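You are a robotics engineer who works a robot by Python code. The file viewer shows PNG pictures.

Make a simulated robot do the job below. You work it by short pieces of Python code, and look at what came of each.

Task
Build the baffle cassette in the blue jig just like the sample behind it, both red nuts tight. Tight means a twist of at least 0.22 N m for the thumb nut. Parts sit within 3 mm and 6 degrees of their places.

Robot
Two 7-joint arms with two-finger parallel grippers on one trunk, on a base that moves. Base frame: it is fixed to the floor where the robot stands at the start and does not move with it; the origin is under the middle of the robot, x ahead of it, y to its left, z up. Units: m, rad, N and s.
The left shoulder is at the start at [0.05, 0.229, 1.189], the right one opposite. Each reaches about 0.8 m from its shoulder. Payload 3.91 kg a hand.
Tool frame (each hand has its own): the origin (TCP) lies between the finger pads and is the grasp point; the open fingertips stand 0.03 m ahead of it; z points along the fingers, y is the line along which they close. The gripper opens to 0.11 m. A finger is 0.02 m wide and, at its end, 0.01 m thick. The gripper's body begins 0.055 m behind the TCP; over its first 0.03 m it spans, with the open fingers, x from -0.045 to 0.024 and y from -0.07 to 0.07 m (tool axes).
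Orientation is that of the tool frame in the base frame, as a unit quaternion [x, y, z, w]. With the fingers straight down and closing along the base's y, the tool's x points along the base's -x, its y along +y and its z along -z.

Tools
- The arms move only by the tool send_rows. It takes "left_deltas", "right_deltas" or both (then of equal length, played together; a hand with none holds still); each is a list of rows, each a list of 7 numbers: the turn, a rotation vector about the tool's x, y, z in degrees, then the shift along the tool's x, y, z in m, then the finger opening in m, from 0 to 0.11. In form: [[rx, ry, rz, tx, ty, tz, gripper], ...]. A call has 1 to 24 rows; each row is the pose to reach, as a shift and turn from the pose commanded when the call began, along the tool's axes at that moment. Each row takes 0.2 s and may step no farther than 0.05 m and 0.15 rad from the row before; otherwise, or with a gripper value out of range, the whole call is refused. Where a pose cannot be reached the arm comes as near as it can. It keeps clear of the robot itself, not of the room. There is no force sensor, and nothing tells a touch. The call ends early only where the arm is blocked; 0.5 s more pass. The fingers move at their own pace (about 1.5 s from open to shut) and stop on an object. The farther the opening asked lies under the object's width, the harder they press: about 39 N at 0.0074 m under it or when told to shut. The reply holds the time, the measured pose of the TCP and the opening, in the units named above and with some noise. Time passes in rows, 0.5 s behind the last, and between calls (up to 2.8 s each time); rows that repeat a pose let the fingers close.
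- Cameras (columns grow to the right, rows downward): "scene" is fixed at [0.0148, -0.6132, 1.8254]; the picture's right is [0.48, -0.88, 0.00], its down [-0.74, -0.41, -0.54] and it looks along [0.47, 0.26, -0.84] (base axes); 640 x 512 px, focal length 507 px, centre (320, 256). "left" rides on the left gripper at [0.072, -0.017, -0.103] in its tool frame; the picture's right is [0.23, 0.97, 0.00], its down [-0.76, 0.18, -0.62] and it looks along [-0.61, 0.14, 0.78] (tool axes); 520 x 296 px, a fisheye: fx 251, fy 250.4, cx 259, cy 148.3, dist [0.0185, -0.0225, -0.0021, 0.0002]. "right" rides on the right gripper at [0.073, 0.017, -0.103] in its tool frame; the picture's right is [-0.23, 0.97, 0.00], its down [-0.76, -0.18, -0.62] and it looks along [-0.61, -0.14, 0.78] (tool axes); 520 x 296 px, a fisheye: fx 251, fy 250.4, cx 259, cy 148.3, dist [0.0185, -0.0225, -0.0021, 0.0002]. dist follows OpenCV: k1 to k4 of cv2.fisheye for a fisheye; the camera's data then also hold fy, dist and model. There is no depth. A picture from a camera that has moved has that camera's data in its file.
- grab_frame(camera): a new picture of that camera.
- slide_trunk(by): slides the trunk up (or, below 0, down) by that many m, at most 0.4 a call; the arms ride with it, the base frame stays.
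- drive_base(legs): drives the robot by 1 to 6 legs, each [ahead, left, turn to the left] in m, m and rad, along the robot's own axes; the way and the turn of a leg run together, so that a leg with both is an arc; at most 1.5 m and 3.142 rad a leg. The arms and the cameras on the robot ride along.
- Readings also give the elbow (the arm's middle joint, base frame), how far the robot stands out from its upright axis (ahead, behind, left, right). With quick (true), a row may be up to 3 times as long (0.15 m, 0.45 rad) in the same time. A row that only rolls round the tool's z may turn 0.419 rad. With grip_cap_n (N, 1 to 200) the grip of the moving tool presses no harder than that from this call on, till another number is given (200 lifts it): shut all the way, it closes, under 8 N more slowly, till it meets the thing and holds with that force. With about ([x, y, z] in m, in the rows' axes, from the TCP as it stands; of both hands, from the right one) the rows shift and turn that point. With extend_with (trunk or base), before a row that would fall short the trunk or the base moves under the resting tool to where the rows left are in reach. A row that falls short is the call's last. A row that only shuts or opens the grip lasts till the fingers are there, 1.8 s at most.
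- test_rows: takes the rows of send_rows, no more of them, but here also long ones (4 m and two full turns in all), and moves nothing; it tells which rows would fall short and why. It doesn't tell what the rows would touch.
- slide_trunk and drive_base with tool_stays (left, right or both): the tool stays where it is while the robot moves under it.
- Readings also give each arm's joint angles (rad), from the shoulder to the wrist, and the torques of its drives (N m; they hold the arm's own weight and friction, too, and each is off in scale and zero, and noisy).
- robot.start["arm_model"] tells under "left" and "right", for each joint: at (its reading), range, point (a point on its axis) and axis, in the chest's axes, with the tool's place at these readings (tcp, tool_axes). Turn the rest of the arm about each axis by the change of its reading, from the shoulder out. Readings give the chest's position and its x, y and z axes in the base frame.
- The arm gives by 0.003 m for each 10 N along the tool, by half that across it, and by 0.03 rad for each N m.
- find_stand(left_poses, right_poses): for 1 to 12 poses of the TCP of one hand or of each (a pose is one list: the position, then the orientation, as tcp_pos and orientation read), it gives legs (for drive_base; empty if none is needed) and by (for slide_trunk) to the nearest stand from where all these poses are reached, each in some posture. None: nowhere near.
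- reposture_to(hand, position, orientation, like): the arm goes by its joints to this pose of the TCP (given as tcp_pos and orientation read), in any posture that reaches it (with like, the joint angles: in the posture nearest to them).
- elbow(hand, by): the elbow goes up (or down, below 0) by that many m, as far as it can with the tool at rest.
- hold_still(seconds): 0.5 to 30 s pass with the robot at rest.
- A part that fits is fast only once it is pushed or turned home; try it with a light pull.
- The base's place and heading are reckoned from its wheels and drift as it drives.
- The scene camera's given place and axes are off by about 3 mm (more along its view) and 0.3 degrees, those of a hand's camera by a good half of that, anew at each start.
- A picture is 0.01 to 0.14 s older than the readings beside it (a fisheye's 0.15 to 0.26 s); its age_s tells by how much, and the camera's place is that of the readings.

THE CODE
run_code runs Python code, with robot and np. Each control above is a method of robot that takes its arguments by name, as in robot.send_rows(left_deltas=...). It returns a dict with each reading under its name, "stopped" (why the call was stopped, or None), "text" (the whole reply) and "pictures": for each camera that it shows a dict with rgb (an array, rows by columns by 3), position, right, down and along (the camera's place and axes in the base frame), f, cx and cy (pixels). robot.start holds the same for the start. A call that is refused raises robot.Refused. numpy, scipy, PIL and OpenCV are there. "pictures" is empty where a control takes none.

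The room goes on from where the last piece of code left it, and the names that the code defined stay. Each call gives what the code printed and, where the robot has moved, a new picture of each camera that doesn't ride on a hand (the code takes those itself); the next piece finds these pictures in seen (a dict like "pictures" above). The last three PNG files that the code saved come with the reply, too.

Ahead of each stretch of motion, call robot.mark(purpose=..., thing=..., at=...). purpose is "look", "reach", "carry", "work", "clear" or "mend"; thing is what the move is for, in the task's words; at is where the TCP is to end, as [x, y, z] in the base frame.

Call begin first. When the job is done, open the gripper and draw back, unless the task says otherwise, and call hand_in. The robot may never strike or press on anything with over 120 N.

Request:
begin()

```text
The code runs in /workdir/runs/start0.
time: 0.0
left_tcp_pos: [0.3498, -0.0386, 1.145]
left_orientation: [0.0, 1.0, 0.0, 0.0]
left_gripper_width: 0.1101
left_joint angles: [1.941, 0.169, -1.487, 1.726, -1.185, 1.653, -1.552]
left_joint torques: [15.69, 2.59, 6.23, -2.35, 0.0, 0.05, 0.19]
left_elbow: [0.3384, 0.2603, 1.3038]
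right_tcp_pos: [0.3045, -0.373, 1.1226]
right_orientation: [0.0, 1.0, 0.0, 0.0]
right_gripper_width: 0.1099
right_joint angles: [0.862, 1.477, -0.365, 2.185, -1.319, 2.009, -2.414]
right_joint torques: [5.69, 4.86, 4.58, -0.78, 0.0, -0.02, 0.03]
right_elbow: [0.0916, -0.5362, 1.1839]
trunk travel left (down, up): [-0.409, 0.094]
robot x, y, heading: [-0.0025, 0.0015, 0.0]
stands out: [0.408, 0.295, 0.309, 0.602]
chest position: [0.0001, 0.0006, 1.1897]
chest axes: [[1.0, 0.0, 0.0], [0.0, 1.0, 0.0], [0.0, 0.0, 1.0]]
at 0 s; pictures: scene
```

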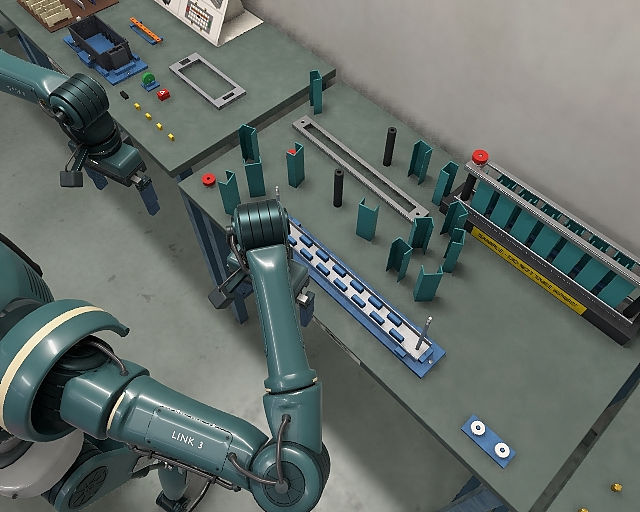

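```python
from PIL import Image
import cv2, json
print(robot.start.keys())
for k,v in robot.start.items():
    if k not in('pictures','text'): print(k,v)
S0=robot.start['pictures']['scene']
print({k:v for k,v in S0.items() if k!='rgb'})
def save(p,name,s=1,crop=None):
    im=Image.fromarray(p['rgb'] if isinstance(p,dict) else p)
    if crop: im=im.crop(crop)
    im=im.resize((int(im.width*s),int(im.height*s)),Image.BICUBIC)
    im.save(name)
save(S0,'s0.png',3,(170,50,640,420))
L0=robot.grab_frame(camera='left'); R0=robot.grab_frame(camera='right')
print(L0['text'])
L0=L0['pictures']['left']; R0=R0['pictures']['right']
print({k:v for k,v in L0.items() if k!='rgb'})
save(L0,'l.png',2); save(R0,'r.png',2)
```

```text
dict_keys(['stopped', 'text', 'time', 'left_tcp_pos', 'left_orientation', 'left_gripper_width', 'left_joint angles', 'left_joint torques', 'left_elbow', 'right_tcp_pos', 'right_orientation', 'right_gripper_width', 'right_joint angles', 'right_joint torques', 'right_elbow', 'trunk travel left (down, up)', 'robot x, y, heading', 'stands out', 'chest position', 'chest axes', 'pictures', 'arm_model'])
stopped None
time 0.0
left_tcp_pos [0.3498, -0.0386, 1.145]
left_orientation [0.0, 1.0, 0.0, 0.0]
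left_gripper_width 0.1101
left_joint angles [1.941, 0.169, -1.487, 1.726, -1.185, 1.653, -1.552]
left_joint torques [15.69, 2.59, 6.23, -2.35, 0.0, 0.05, 0.19]
left_elbow [0.3384, 0.2603, 1.3038]
right_tcp_pos [0.3045, -0.373, 1.1226]
right_orientation [0.0, 1.0, 0.0, 0.0]
right_gripper_width 0.1099
right_joint angles [0.862, 1.477, -0.365, 2.185, -1.319, 2.009, -2.414]
right_joint torques [5.69, 4.86, 4.58, -0.78, 0.0, -0.02, 0.03]
right_elbow [0.0916, -0.5362, 1.1839]
trunk travel left (down, up) [-0.409, 0.094]
robot x, y, heading [-0.0025, 0.0015, 0.0]
stands out [0.408, 0.295, 0.309, 0.602]
chest position [0.0001, 0.0006, 1.1897]
chest axes [[1.0, 0.0, 0.0], [0.0, 1.0, 0.0], [0.0, 0.0, 1.0]]
arm_model {'left': {'at': [1.94133, 0.1686, -1.48615, 1.72561, -1.18578, 1.65335, -1.5523], 'range': [[-1.15192, 2.96706], [-0.40143, 2.56563], [-2.56563, 2.56563], [0.03491, 2.51327], [-2.86234, 2.86234], [-2.00713, 2.00713], [-3.00197, 3.00197]], 'point': [[0.05, 0.1646, 0.0], [0.05, 0.229, 0.0], [0.1355, 0.2446, 0.0332], [0.3374, 0.2614, 0.1134], [0.3542, 0.166, 0.1289], [0.3505, -0.0373, 0.1457], [0.3505, -0.0373, 0.0907]], 'axis': [[0.0, -1.0, 0.0], [-0.3621, 0.0, 0.9321], [-0.9189, -0.1678, -0.357], [0.374, -0.0833, -0.9237], [0.018, 0.9964, -0.0826], [0.9998, -0.0181, -0.0001], [0.0001, 0.0, 1.0]], 'slides': [False, False, False, False, False, False, False], 'tcp': [0.3505, -0.0373, -0.0443], 'tool_axes': [[-1.0, -0.0005, 0.0001], [-0.0005, 1.0, 0.0], [-0.0001, 0.0, -1.0]]}, 'right': {'at': [0.86149, 1.47707, -0.36565, 2.18568, -1.31947, 2.0094, -2.41466], 'range': [[-1.15192, 2.96706], [-0.40143, 2.56563], [-2.56563, 2.56563], [0.03491, 2.51327], [-2.86234, 2.86234], [-2.00713, 2.00713], [-3.00197, 3.00197]], 'point': [[0.05, -0.1646, 0.0], [0.05, -0.229, 0.0], [0.0566,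 -0.3216, -0.0057], [0.0896, -0.537, -0.0094], [0.1658, -0.4951, 0.0359], [0.3038, -0.3723, 0.1225], [0.3038, -0.3723, 0.0675]], 'axis': [[0.0, -1.0, 0.0], [-0.6513, 0.0, -0.7588], [0.0711, -0.9956, -0.061], [-0.4726, -0.0875, 0.8769], [0.6765, 0.6017, 0.4246], [-0.6645, 0.7473, -0.0001], [0.0001, -0.0001, -1.0]], 'slides': [False, False, False, False, False, False, False], 'tcp': [0.3039, -0.3724, -0.0675], 'tool_axes': [[-1.0, 0.0001, -0.0001], [0.0001, 1.0, -0.0001], [0.0001, -0.0001, -1.0]]}}
{'position': array([ 0.0148, -0.6132,  1.8254]), 'right': array([ 0.4831, -0.8756,  0.    ]), 'down': array([-0.7374, -0.4068, -0.5392]), 'along': array([ 0.4721,  0.2605, -0.8422]), 'f': 506.6, 'cx': 320.0, 'cy': 256.0, 'age_s': 0.032}
taken
{'position': array([ 0.2786, -0.0555,  1.248 ]), 'right': array([-2.277e-01,  9.737e-01, -5.000e-04]), 'down': array([0.7617, 0.1784, 0.6228]), 'along': array([ 0.6066,  0.1414, -0.7823]), 'f': 251.0, 'cx': 259.0, 'cy': 148.3, 'fy': 250.4, 'dist': array([ 0.0185, -0.0225, -0.0021,  0.0002]), 'model': 'fisheye', 'age_s': 0.231}
at 0 s; pictures: s0.png, l.png, r.png
```

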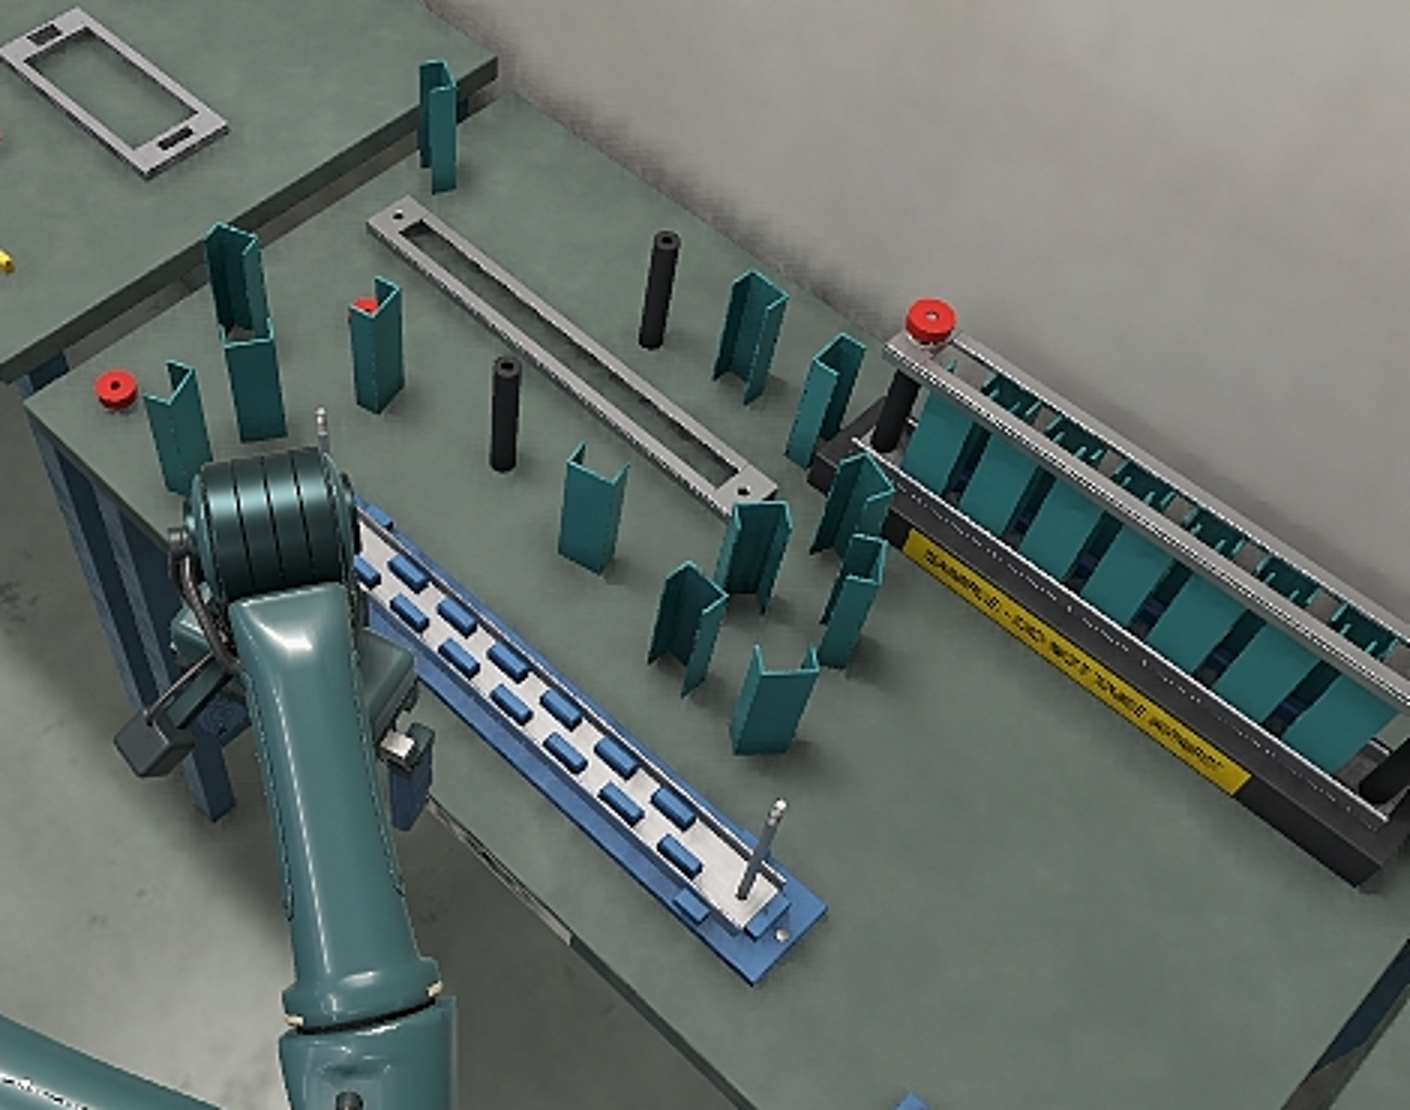

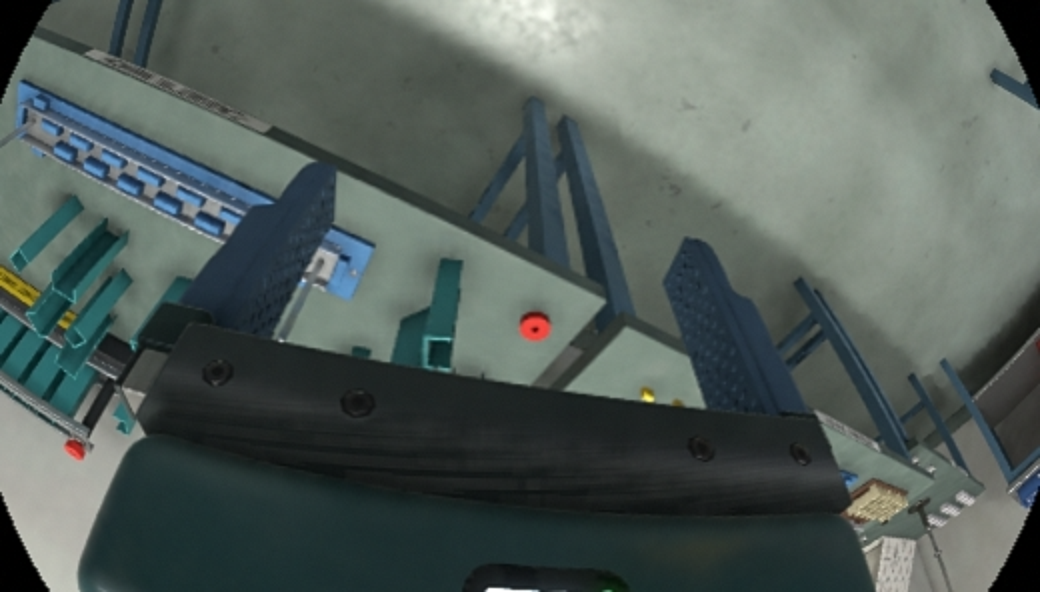

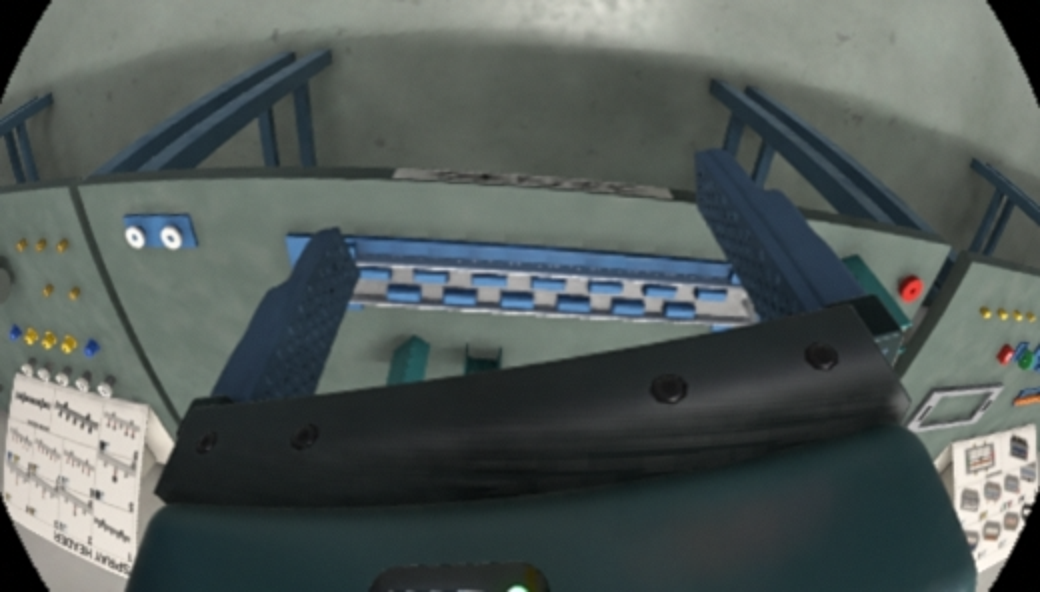

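```python
def avg(cam,n=8):
    ps=[robot.grab_frame(camera=cam)['pictures'][cam] for _ in range(n)]
    p=dict(ps[-1]); p['rgb']=np.clip(np.mean([q['rgb'].astype(float) for q in ps],0)+.5,0,255).astype(np.uint8)
    p['position']=np.mean([q['position'] for q in ps],0)
    return p
SA=avg('scene',12)
save(SA,'a.png',7,(435,140,640,350))
save(SA,'b.png',7,(190,55,390,255))
save(SA,'c.png',7,(280,170,480,390))
r=robot.grab_frame(camera='scene'); print(r.keys(), r.get('time'))
```

```text
dict_keys(['stopped', 'text', 'taken', 'pictures']) None
at 0 s; pictures: a.png, b.png, c.png
```

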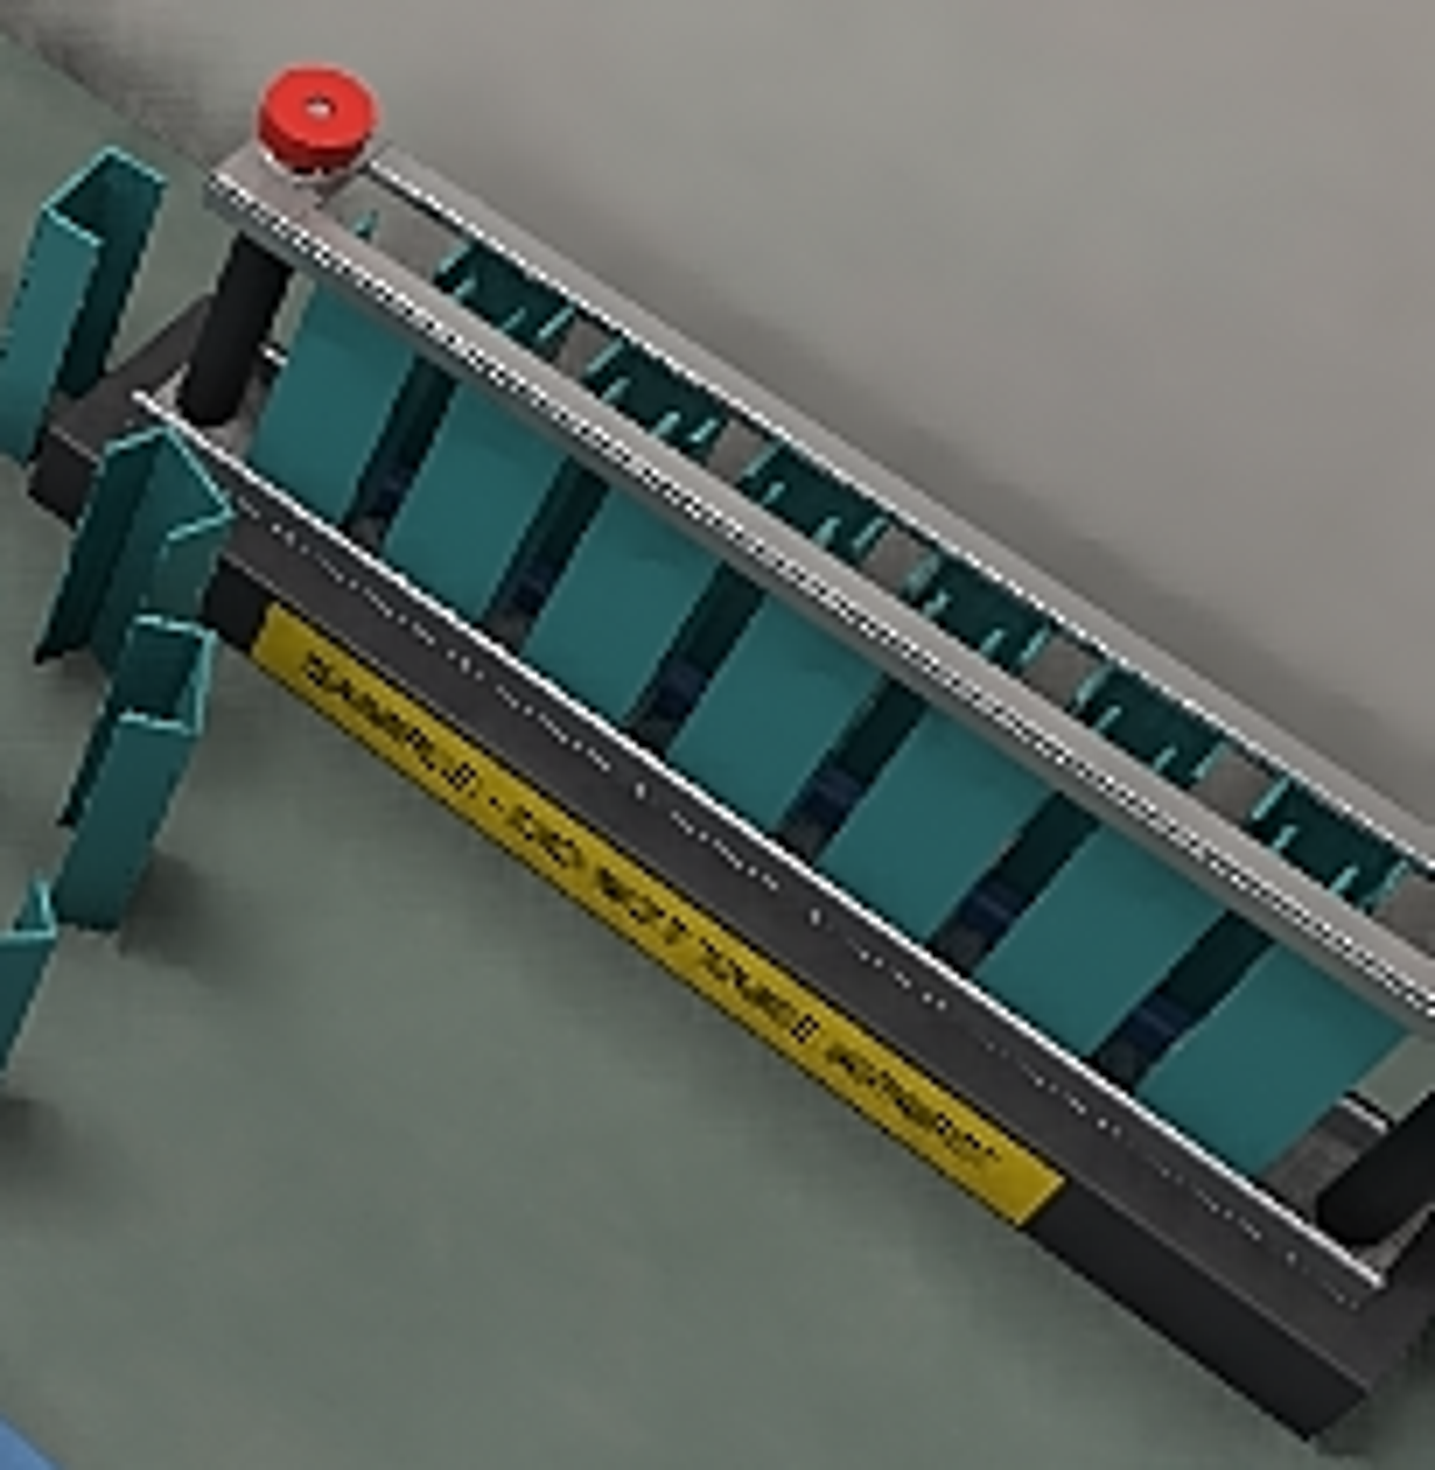

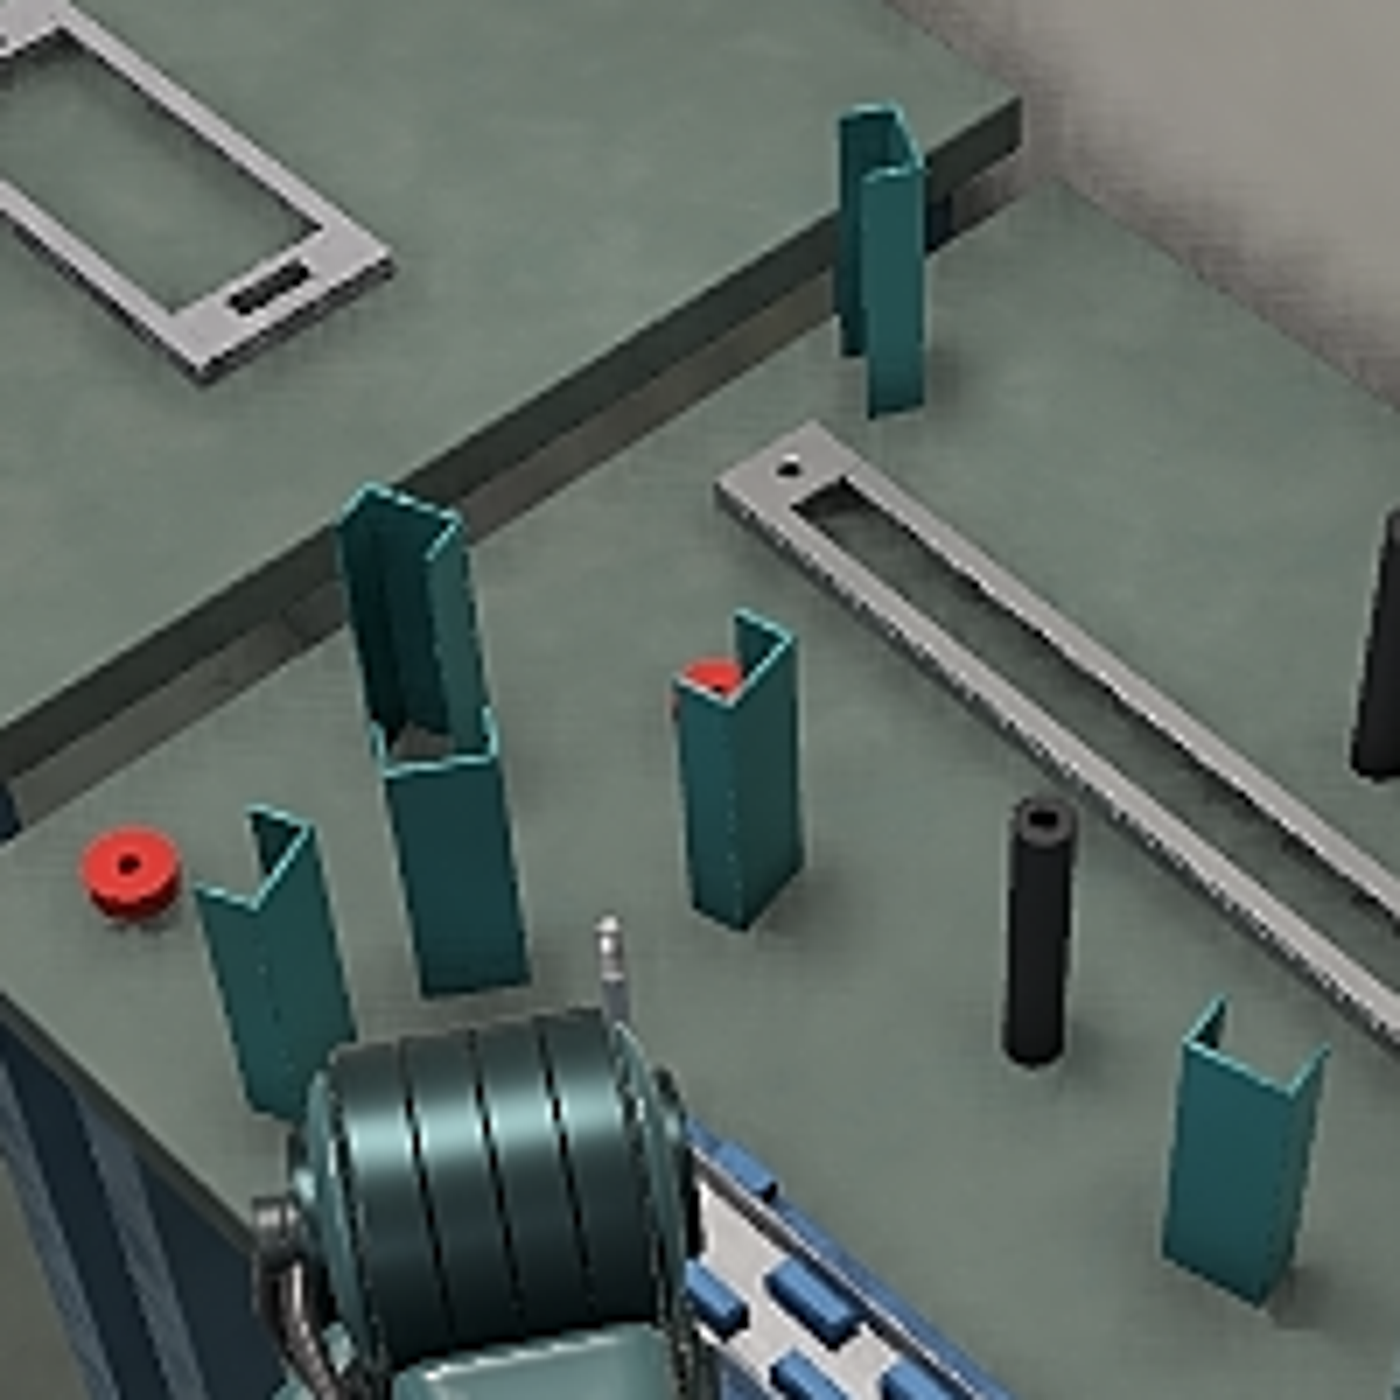

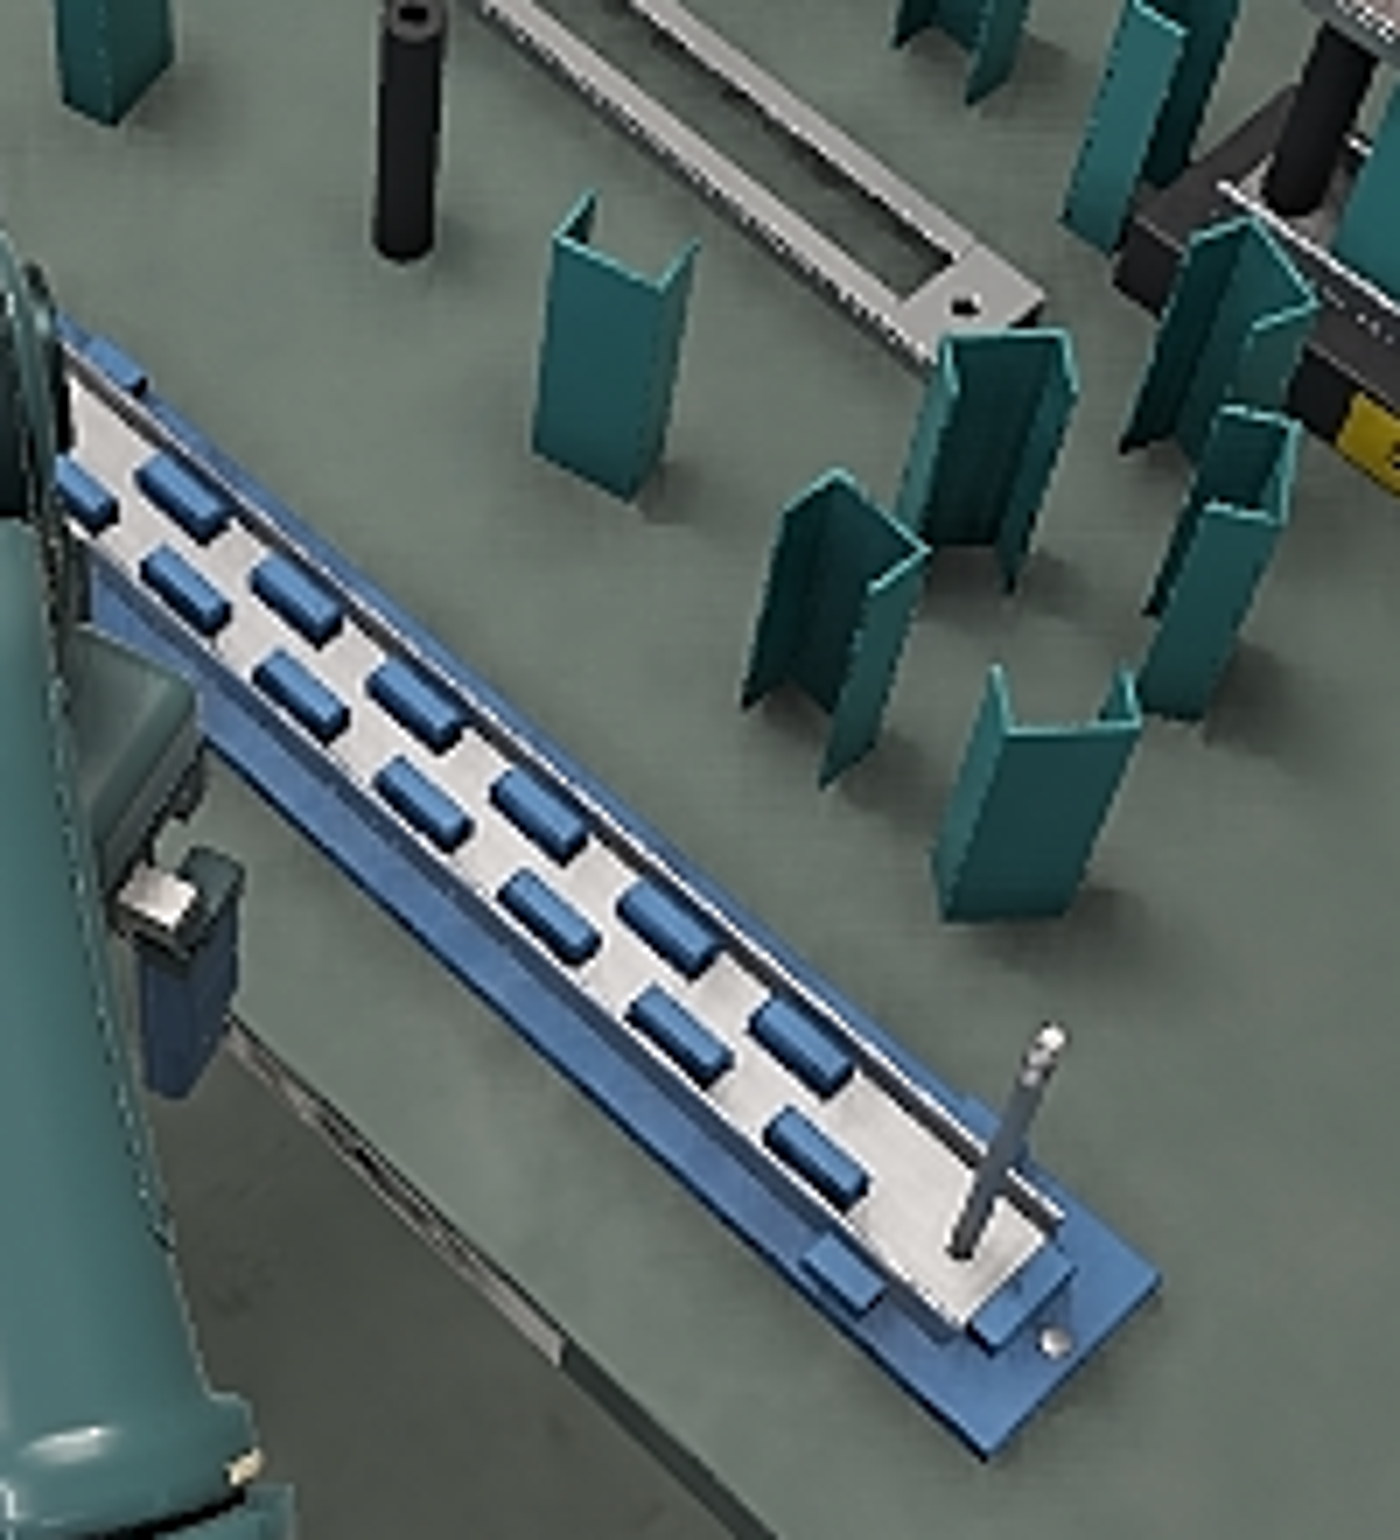

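```python
from scipy.spatial.transform import Rotation as Rot
from scipy.optimize import least_squares
np.set_printoptions(precision=4,suppress=True,linewidth=160)
def camR(p):
    M=np.array([p['right'],p['down'],p['along']],float).T
    U,_,V=np.linalg.svd(M); return U@V
# pixel coords: continuous (edge based); index i has centre i+0.5
def proj(p,X):
    X=np.asarray(X,float); c=(X-p['position'])@camR(p)
    if p.get('model')=='fisheye':
        r=np.hypot(c[...,0],c[...,1]); th=np.arctan2(r,c[...,2]); k=p['dist']
        td=th*(1+k[0]*th**2+k[1]*th**4+k[2]*th**6+k[3]*th**8); s=td/np.maximum(r,1e-12)
        return np.stack([p['f']*c[...,0]*s+p['cx']+.5,p['fy']*c[...,1]*s+p['cy']+.5],-1)
    return np.stack([p['f']*c[...,0]/c[...,2]+p['cx'],p['f']*c[...,1]/c[...,2]+p['cy']],-1)
def ray(p,uv):
    uv=np.asarray(uv,float)
    if p.get('model')=='fisheye':
        x=(uv[...,0]-.5-p['cx'])/p['f']; y=(uv[...,1]-.5-p['cy'])/p['fy']; td=np.hypot(x,y); k=p['dist']; th=td.copy()
        for _ in range(20): th=td/(1+k[0]*th**2+k[1]*th**4+k[2]*th**6+k[3]*th**8)
        s=np.sin(th)/np.maximum(td,1e-12); d=np.stack([x*s,y*s,np.cos(th)],-1)
    else:
        d=np.stack([(uv[...,0]-p['cx'])/p['f'],(uv[...,1]-p['cy'])/p['f'],np.ones(uv.shape[:-1])],-1); d=d/np.linalg.norm(d,axis=-1,keepdims=True)
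    return d@camR(p).T
def hit(p,uv,z):
    d=ray(p,uv); t=(z-p['position'][2])/d[...,2]; return p['position']+d*t[...,None]
def tri(obs):
    A=np.zeros((3,3));b=np.zeros(3)
    for p,uv in obs:
        d=ray(p,uv);M=np.eye(3)-np.outer(d,d);A+=M;b+=M@p['position']
    X=np.linalg.solve(A,b); return X,[np.round(proj(p,X)-uv,1) for p,uv in obs]
LA=avg('left',10); RA=avg('right',10)
print(tri([(SA,(208.4,178.3)),(LA,(267.5,163.5)),(RA,(455.5,144.5))]))
print(tri([(SA,(478,428)),(RA,(85.5,119))]))
print(tri([(SA,(502,450)),(RA,(67.5,118.5))]))
print(tri([(SA,(435+319/7,140+107/7)),(LA,(37,225))]))
print('jig corner',tri([(SA,(280+987/7,170+1455/7)),(RA,(143.5,117.5)),(LA,(10.5,40))]))
save(LA,'l.png',6,(0,20,260,240)); save(RA,'r.png',5,(130,70,470,210)); save(SA,'a.png',12,(450,400,530,480))
```

```text
(array([0.6314, 0.0479, 0.84  ]), [array([1.5, 2.4]), array([1.4, 0.4]), array([1.1, 1.4])])
(array([ 0.3672, -0.7566,  0.8491]), [array([-0.5,  1. ]), array([0.3, 0.9])])
(array([ 0.3507, -0.8084,  0.8488]), [array([-0.5,  1.1]), array([0.3, 1. ])])
(array([ 0.8646, -0.544 ,  1.0122]), [array([-0. ,  1.5]), array([0.3, 1.1])])
jig corner (array([ 0.4125, -0.6269,  0.8327]), [array([0.4, 1.1]), array([1.9, 1.4]), array([-0.4, -0.9])])
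at 0 s; pictures: l.png, r.png, a.png
```

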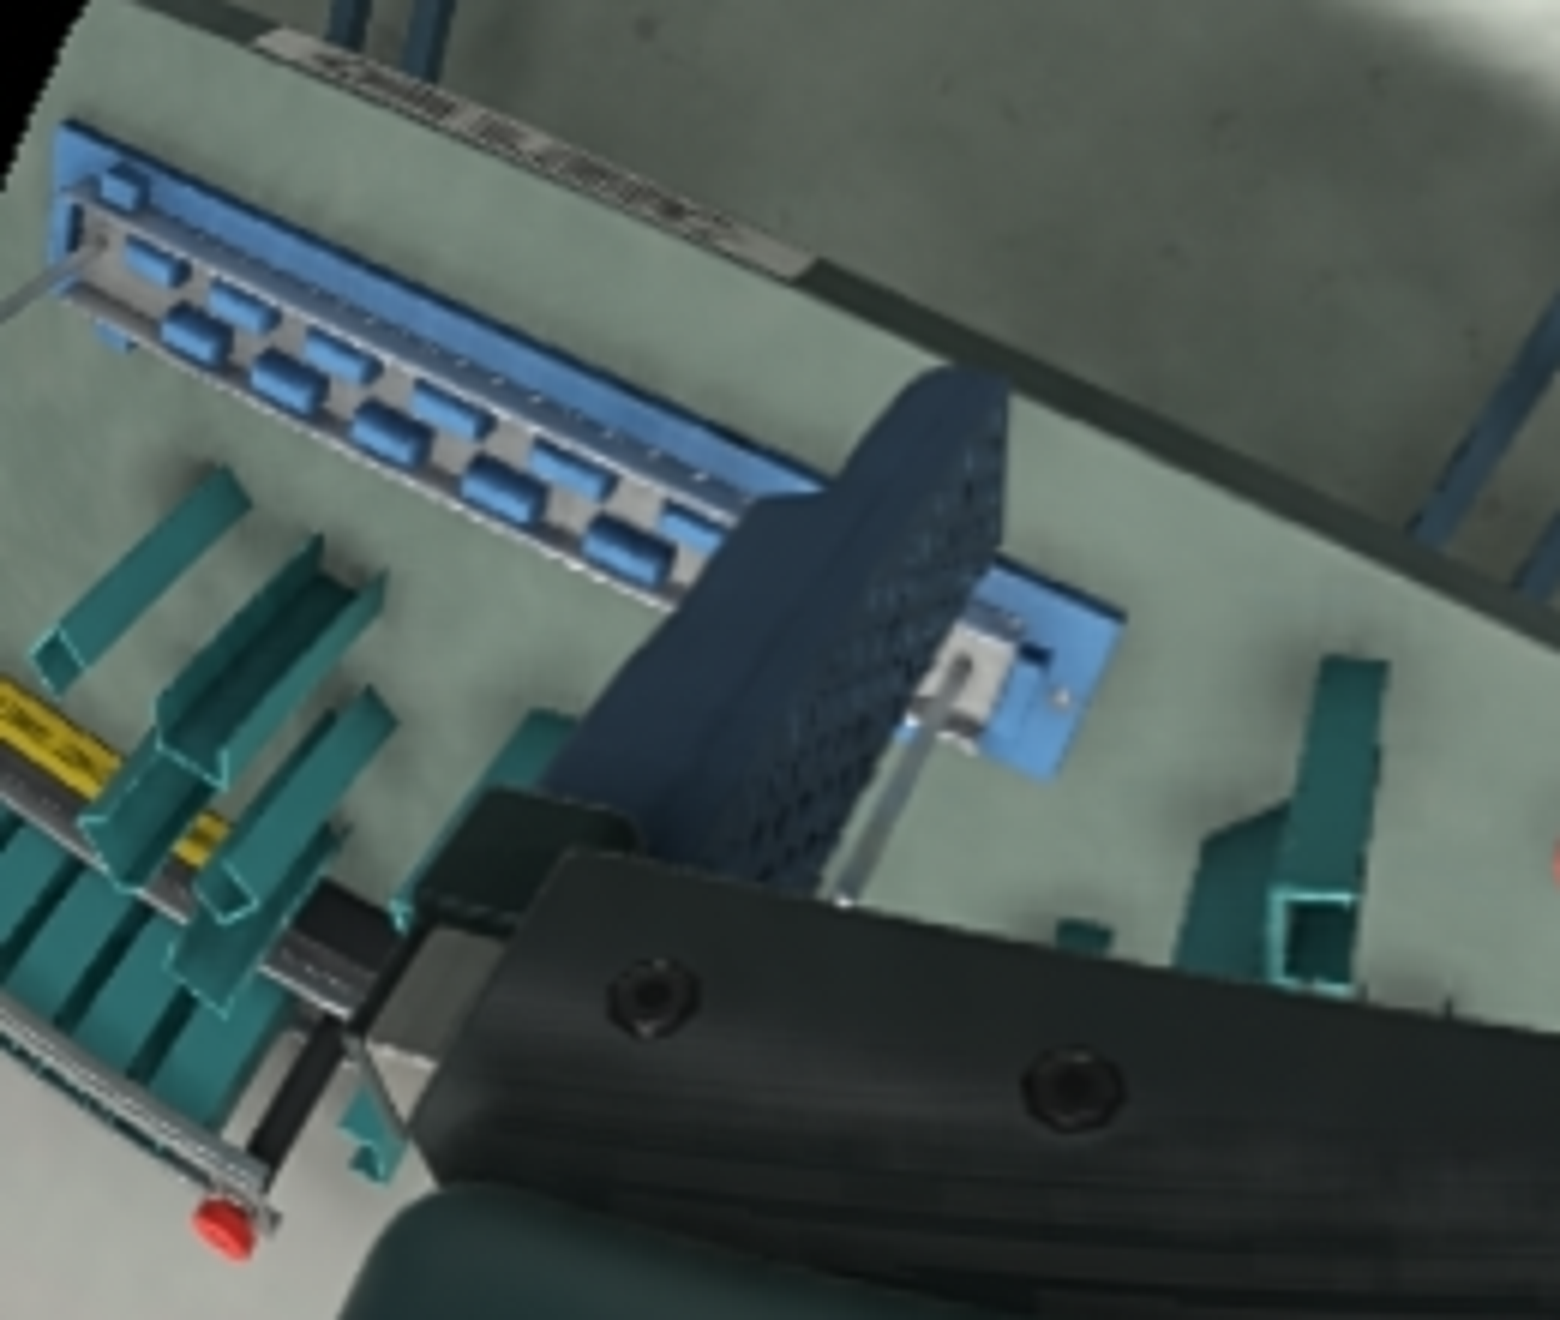

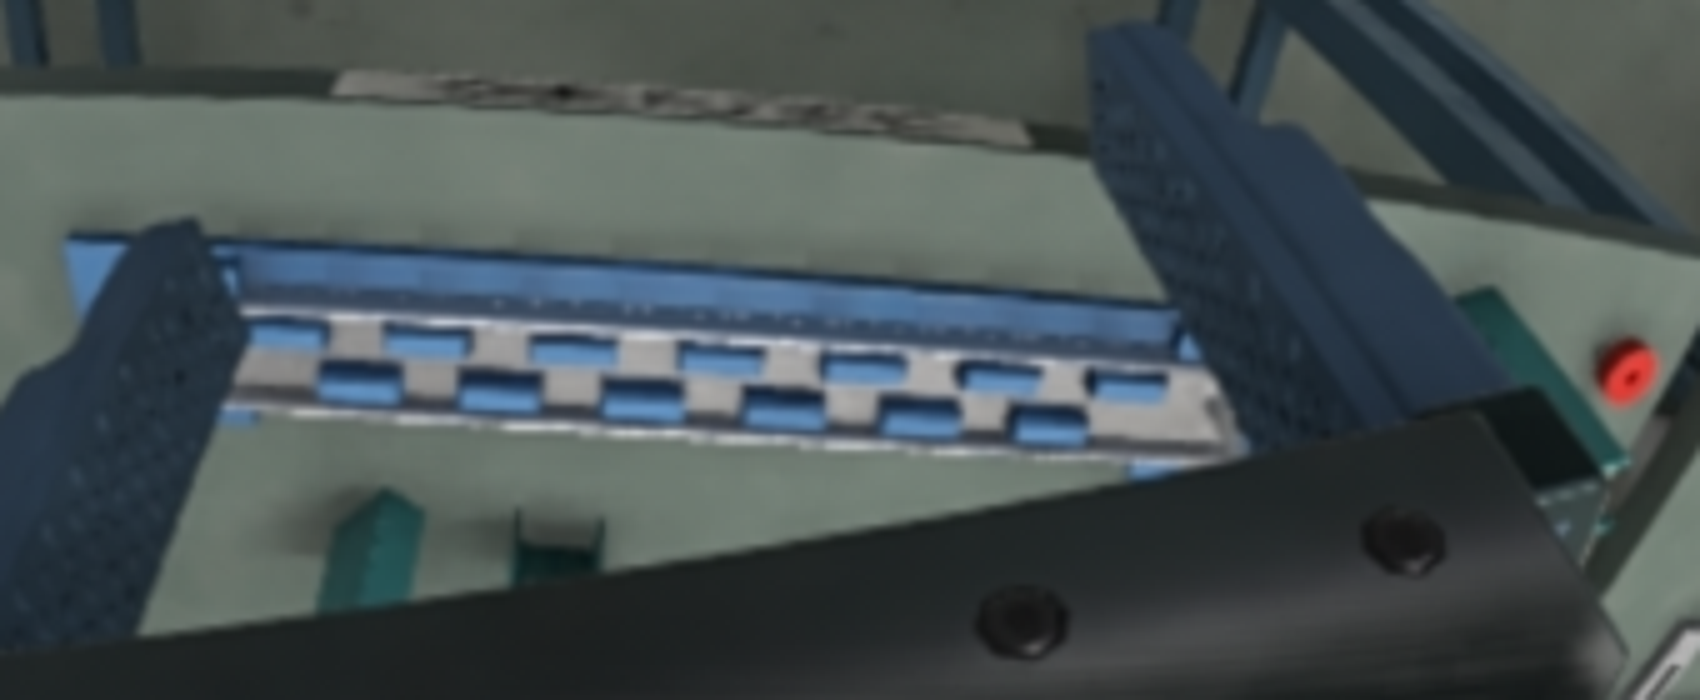

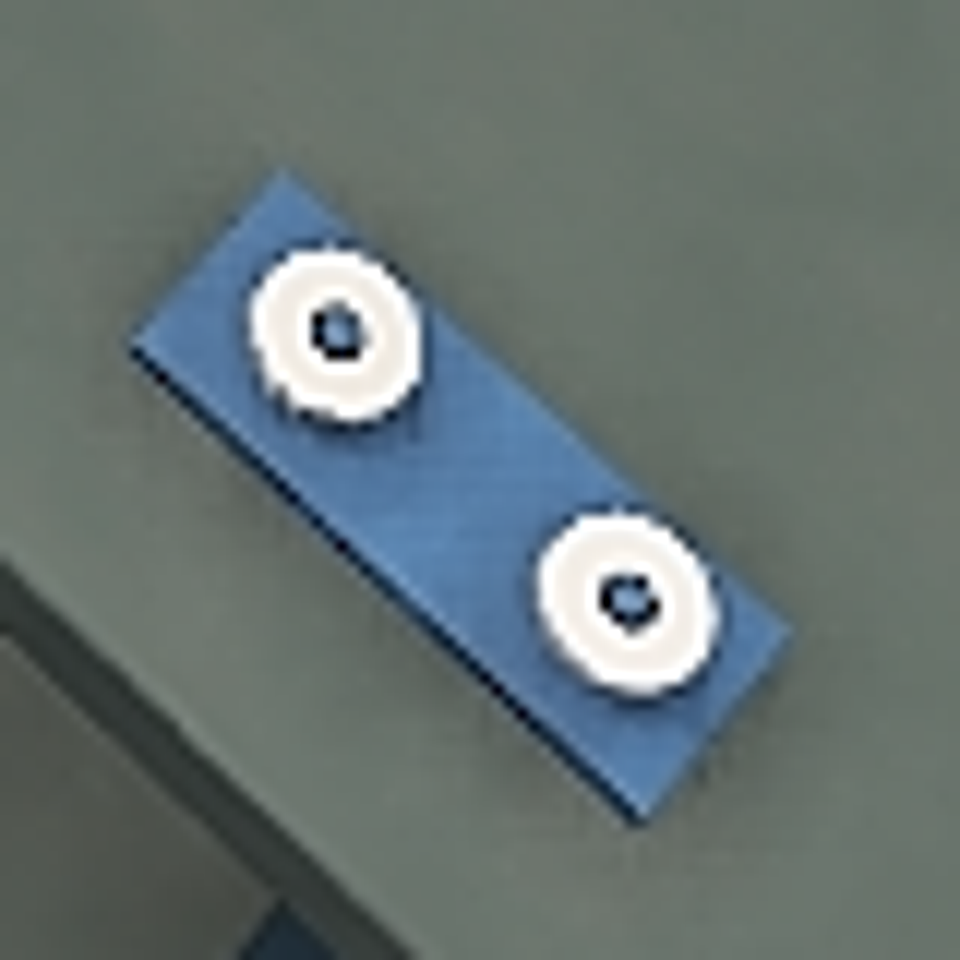

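```python
ZT=0.826
def B(u,v): return np.array([190+u/7,55+v/7])
def C(u,v): return np.array([280+u/7,170+v/7])
def A(u,v): return np.array([435+u/7,140+v/7])
def height(p,bot,top,z0):
    P=hit(p,bot,z0)
    r=least_squares(lambda h: proj(p,P+[0,0,h[0]])-top,[0.1]); return P,r.x[0],r.fun
print(height(SA,C(533,447),C(557,237),ZT))
print(height(SA,C(630,500),C(660,283),ZT))
print(height(SA,C(945,920),C(1008,733),ZT))
print(height(SA,C(1062,915),C(1137,724),ZT))
print(height(SA,B(424,997),B(387,773),ZT))
print(height(SA,B(529,984),B(495,753),ZT))
print(height(SA,B(869,418),B(865,178),ZT))
print('spacer',height(SA,B(1034,1043),B(1043,820),ZT))
print('stud',height(SA,C(962,1250),C(1050,1038),ZT+.012))
for n,u in dict(f1=B(790,468),f2=C(964,306)).items(): print(n,hit(SA,u,ZT+.01))
for u in [(85,490),(186,587),(302,690),(422,800),(550,912),(680,1030),(815,1150),(185,492),(298,595),(415,700),(540,808),(668,922),(803,1040)]: print(hit(SA,C(*u),ZT+.022))
save(SA,'a.png',10,(370,110,490,230)); save(SA,'b.png',10,(345,190,485,310))
```

```text
(array([ 0.6726, -0.3497,  0.826 ]), np.float64(0.11562122045669519), array([-0.2971, -0.031 ]))
(array([ 0.6688, -0.3886,  0.826 ]), np.float64(0.12015086207169784), array([0.2804, 0.0414]))
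(array([ 0.5721, -0.5461,  0.826 ]), np.float64(0.11635523958352222), array([0.0876, 0.0298]))
(array([ 0.5916, -0.5778,  0.826 ]), np.float64(0.11831540488889346), array([0.1597, 0.0638]))
(array([ 0.6442, -0.0653,  0.826 ]), np.float64(0.11705233326563366), array([-0.5009,  0.0908]))
(array([ 0.6677, -0.0953,  0.826 ]), np.float64(0.12059272692756451), array([ 0.1843, -0.0261]))
(array([ 0.9858, -0.0584,  0.826 ]), np.float64(0.11764908424479369), array([ 0.1392, -0.0018]))
spacer (array([ 0.732 , -0.2682,  0.826 ]), np.float64(0.11766750370063057), array([0.2122, 0.01  ]))
stud (array([ 0.4664, -0.5946,  0.838 ]), np.float64(0.14379801304614528), array([0.1341, 0.0564]))
f1 [ 0.9357 -0.0504  0.836 ]
f2 [ 0.7928 -0.4574  0.836 ]
[ 0.5701 -0.2324  0.848 ]
[ 0.5529 -0.2811  0.848 ]
[ 0.5367 -0.3334  0.848 ]
[ 0.5193 -0.3861  0.848 ]
[ 0.5032 -0.4393  0.848 ]
[ 0.4862 -0.4919  0.848 ]
[ 0.47  -0.544  0.848]
[ 0.5856 -0.262   0.848 ]
[ 0.5679 -0.3147  0.848 ]
[ 0.5509 -0.367   0.848 ]
[ 0.5348 -0.42    0.848 ]
[ 0.5178 -0.4728  0.848 ]
[ 0.5012 -0.526   0.848 ]
at 0 s; pictures: a.png, b.png
```

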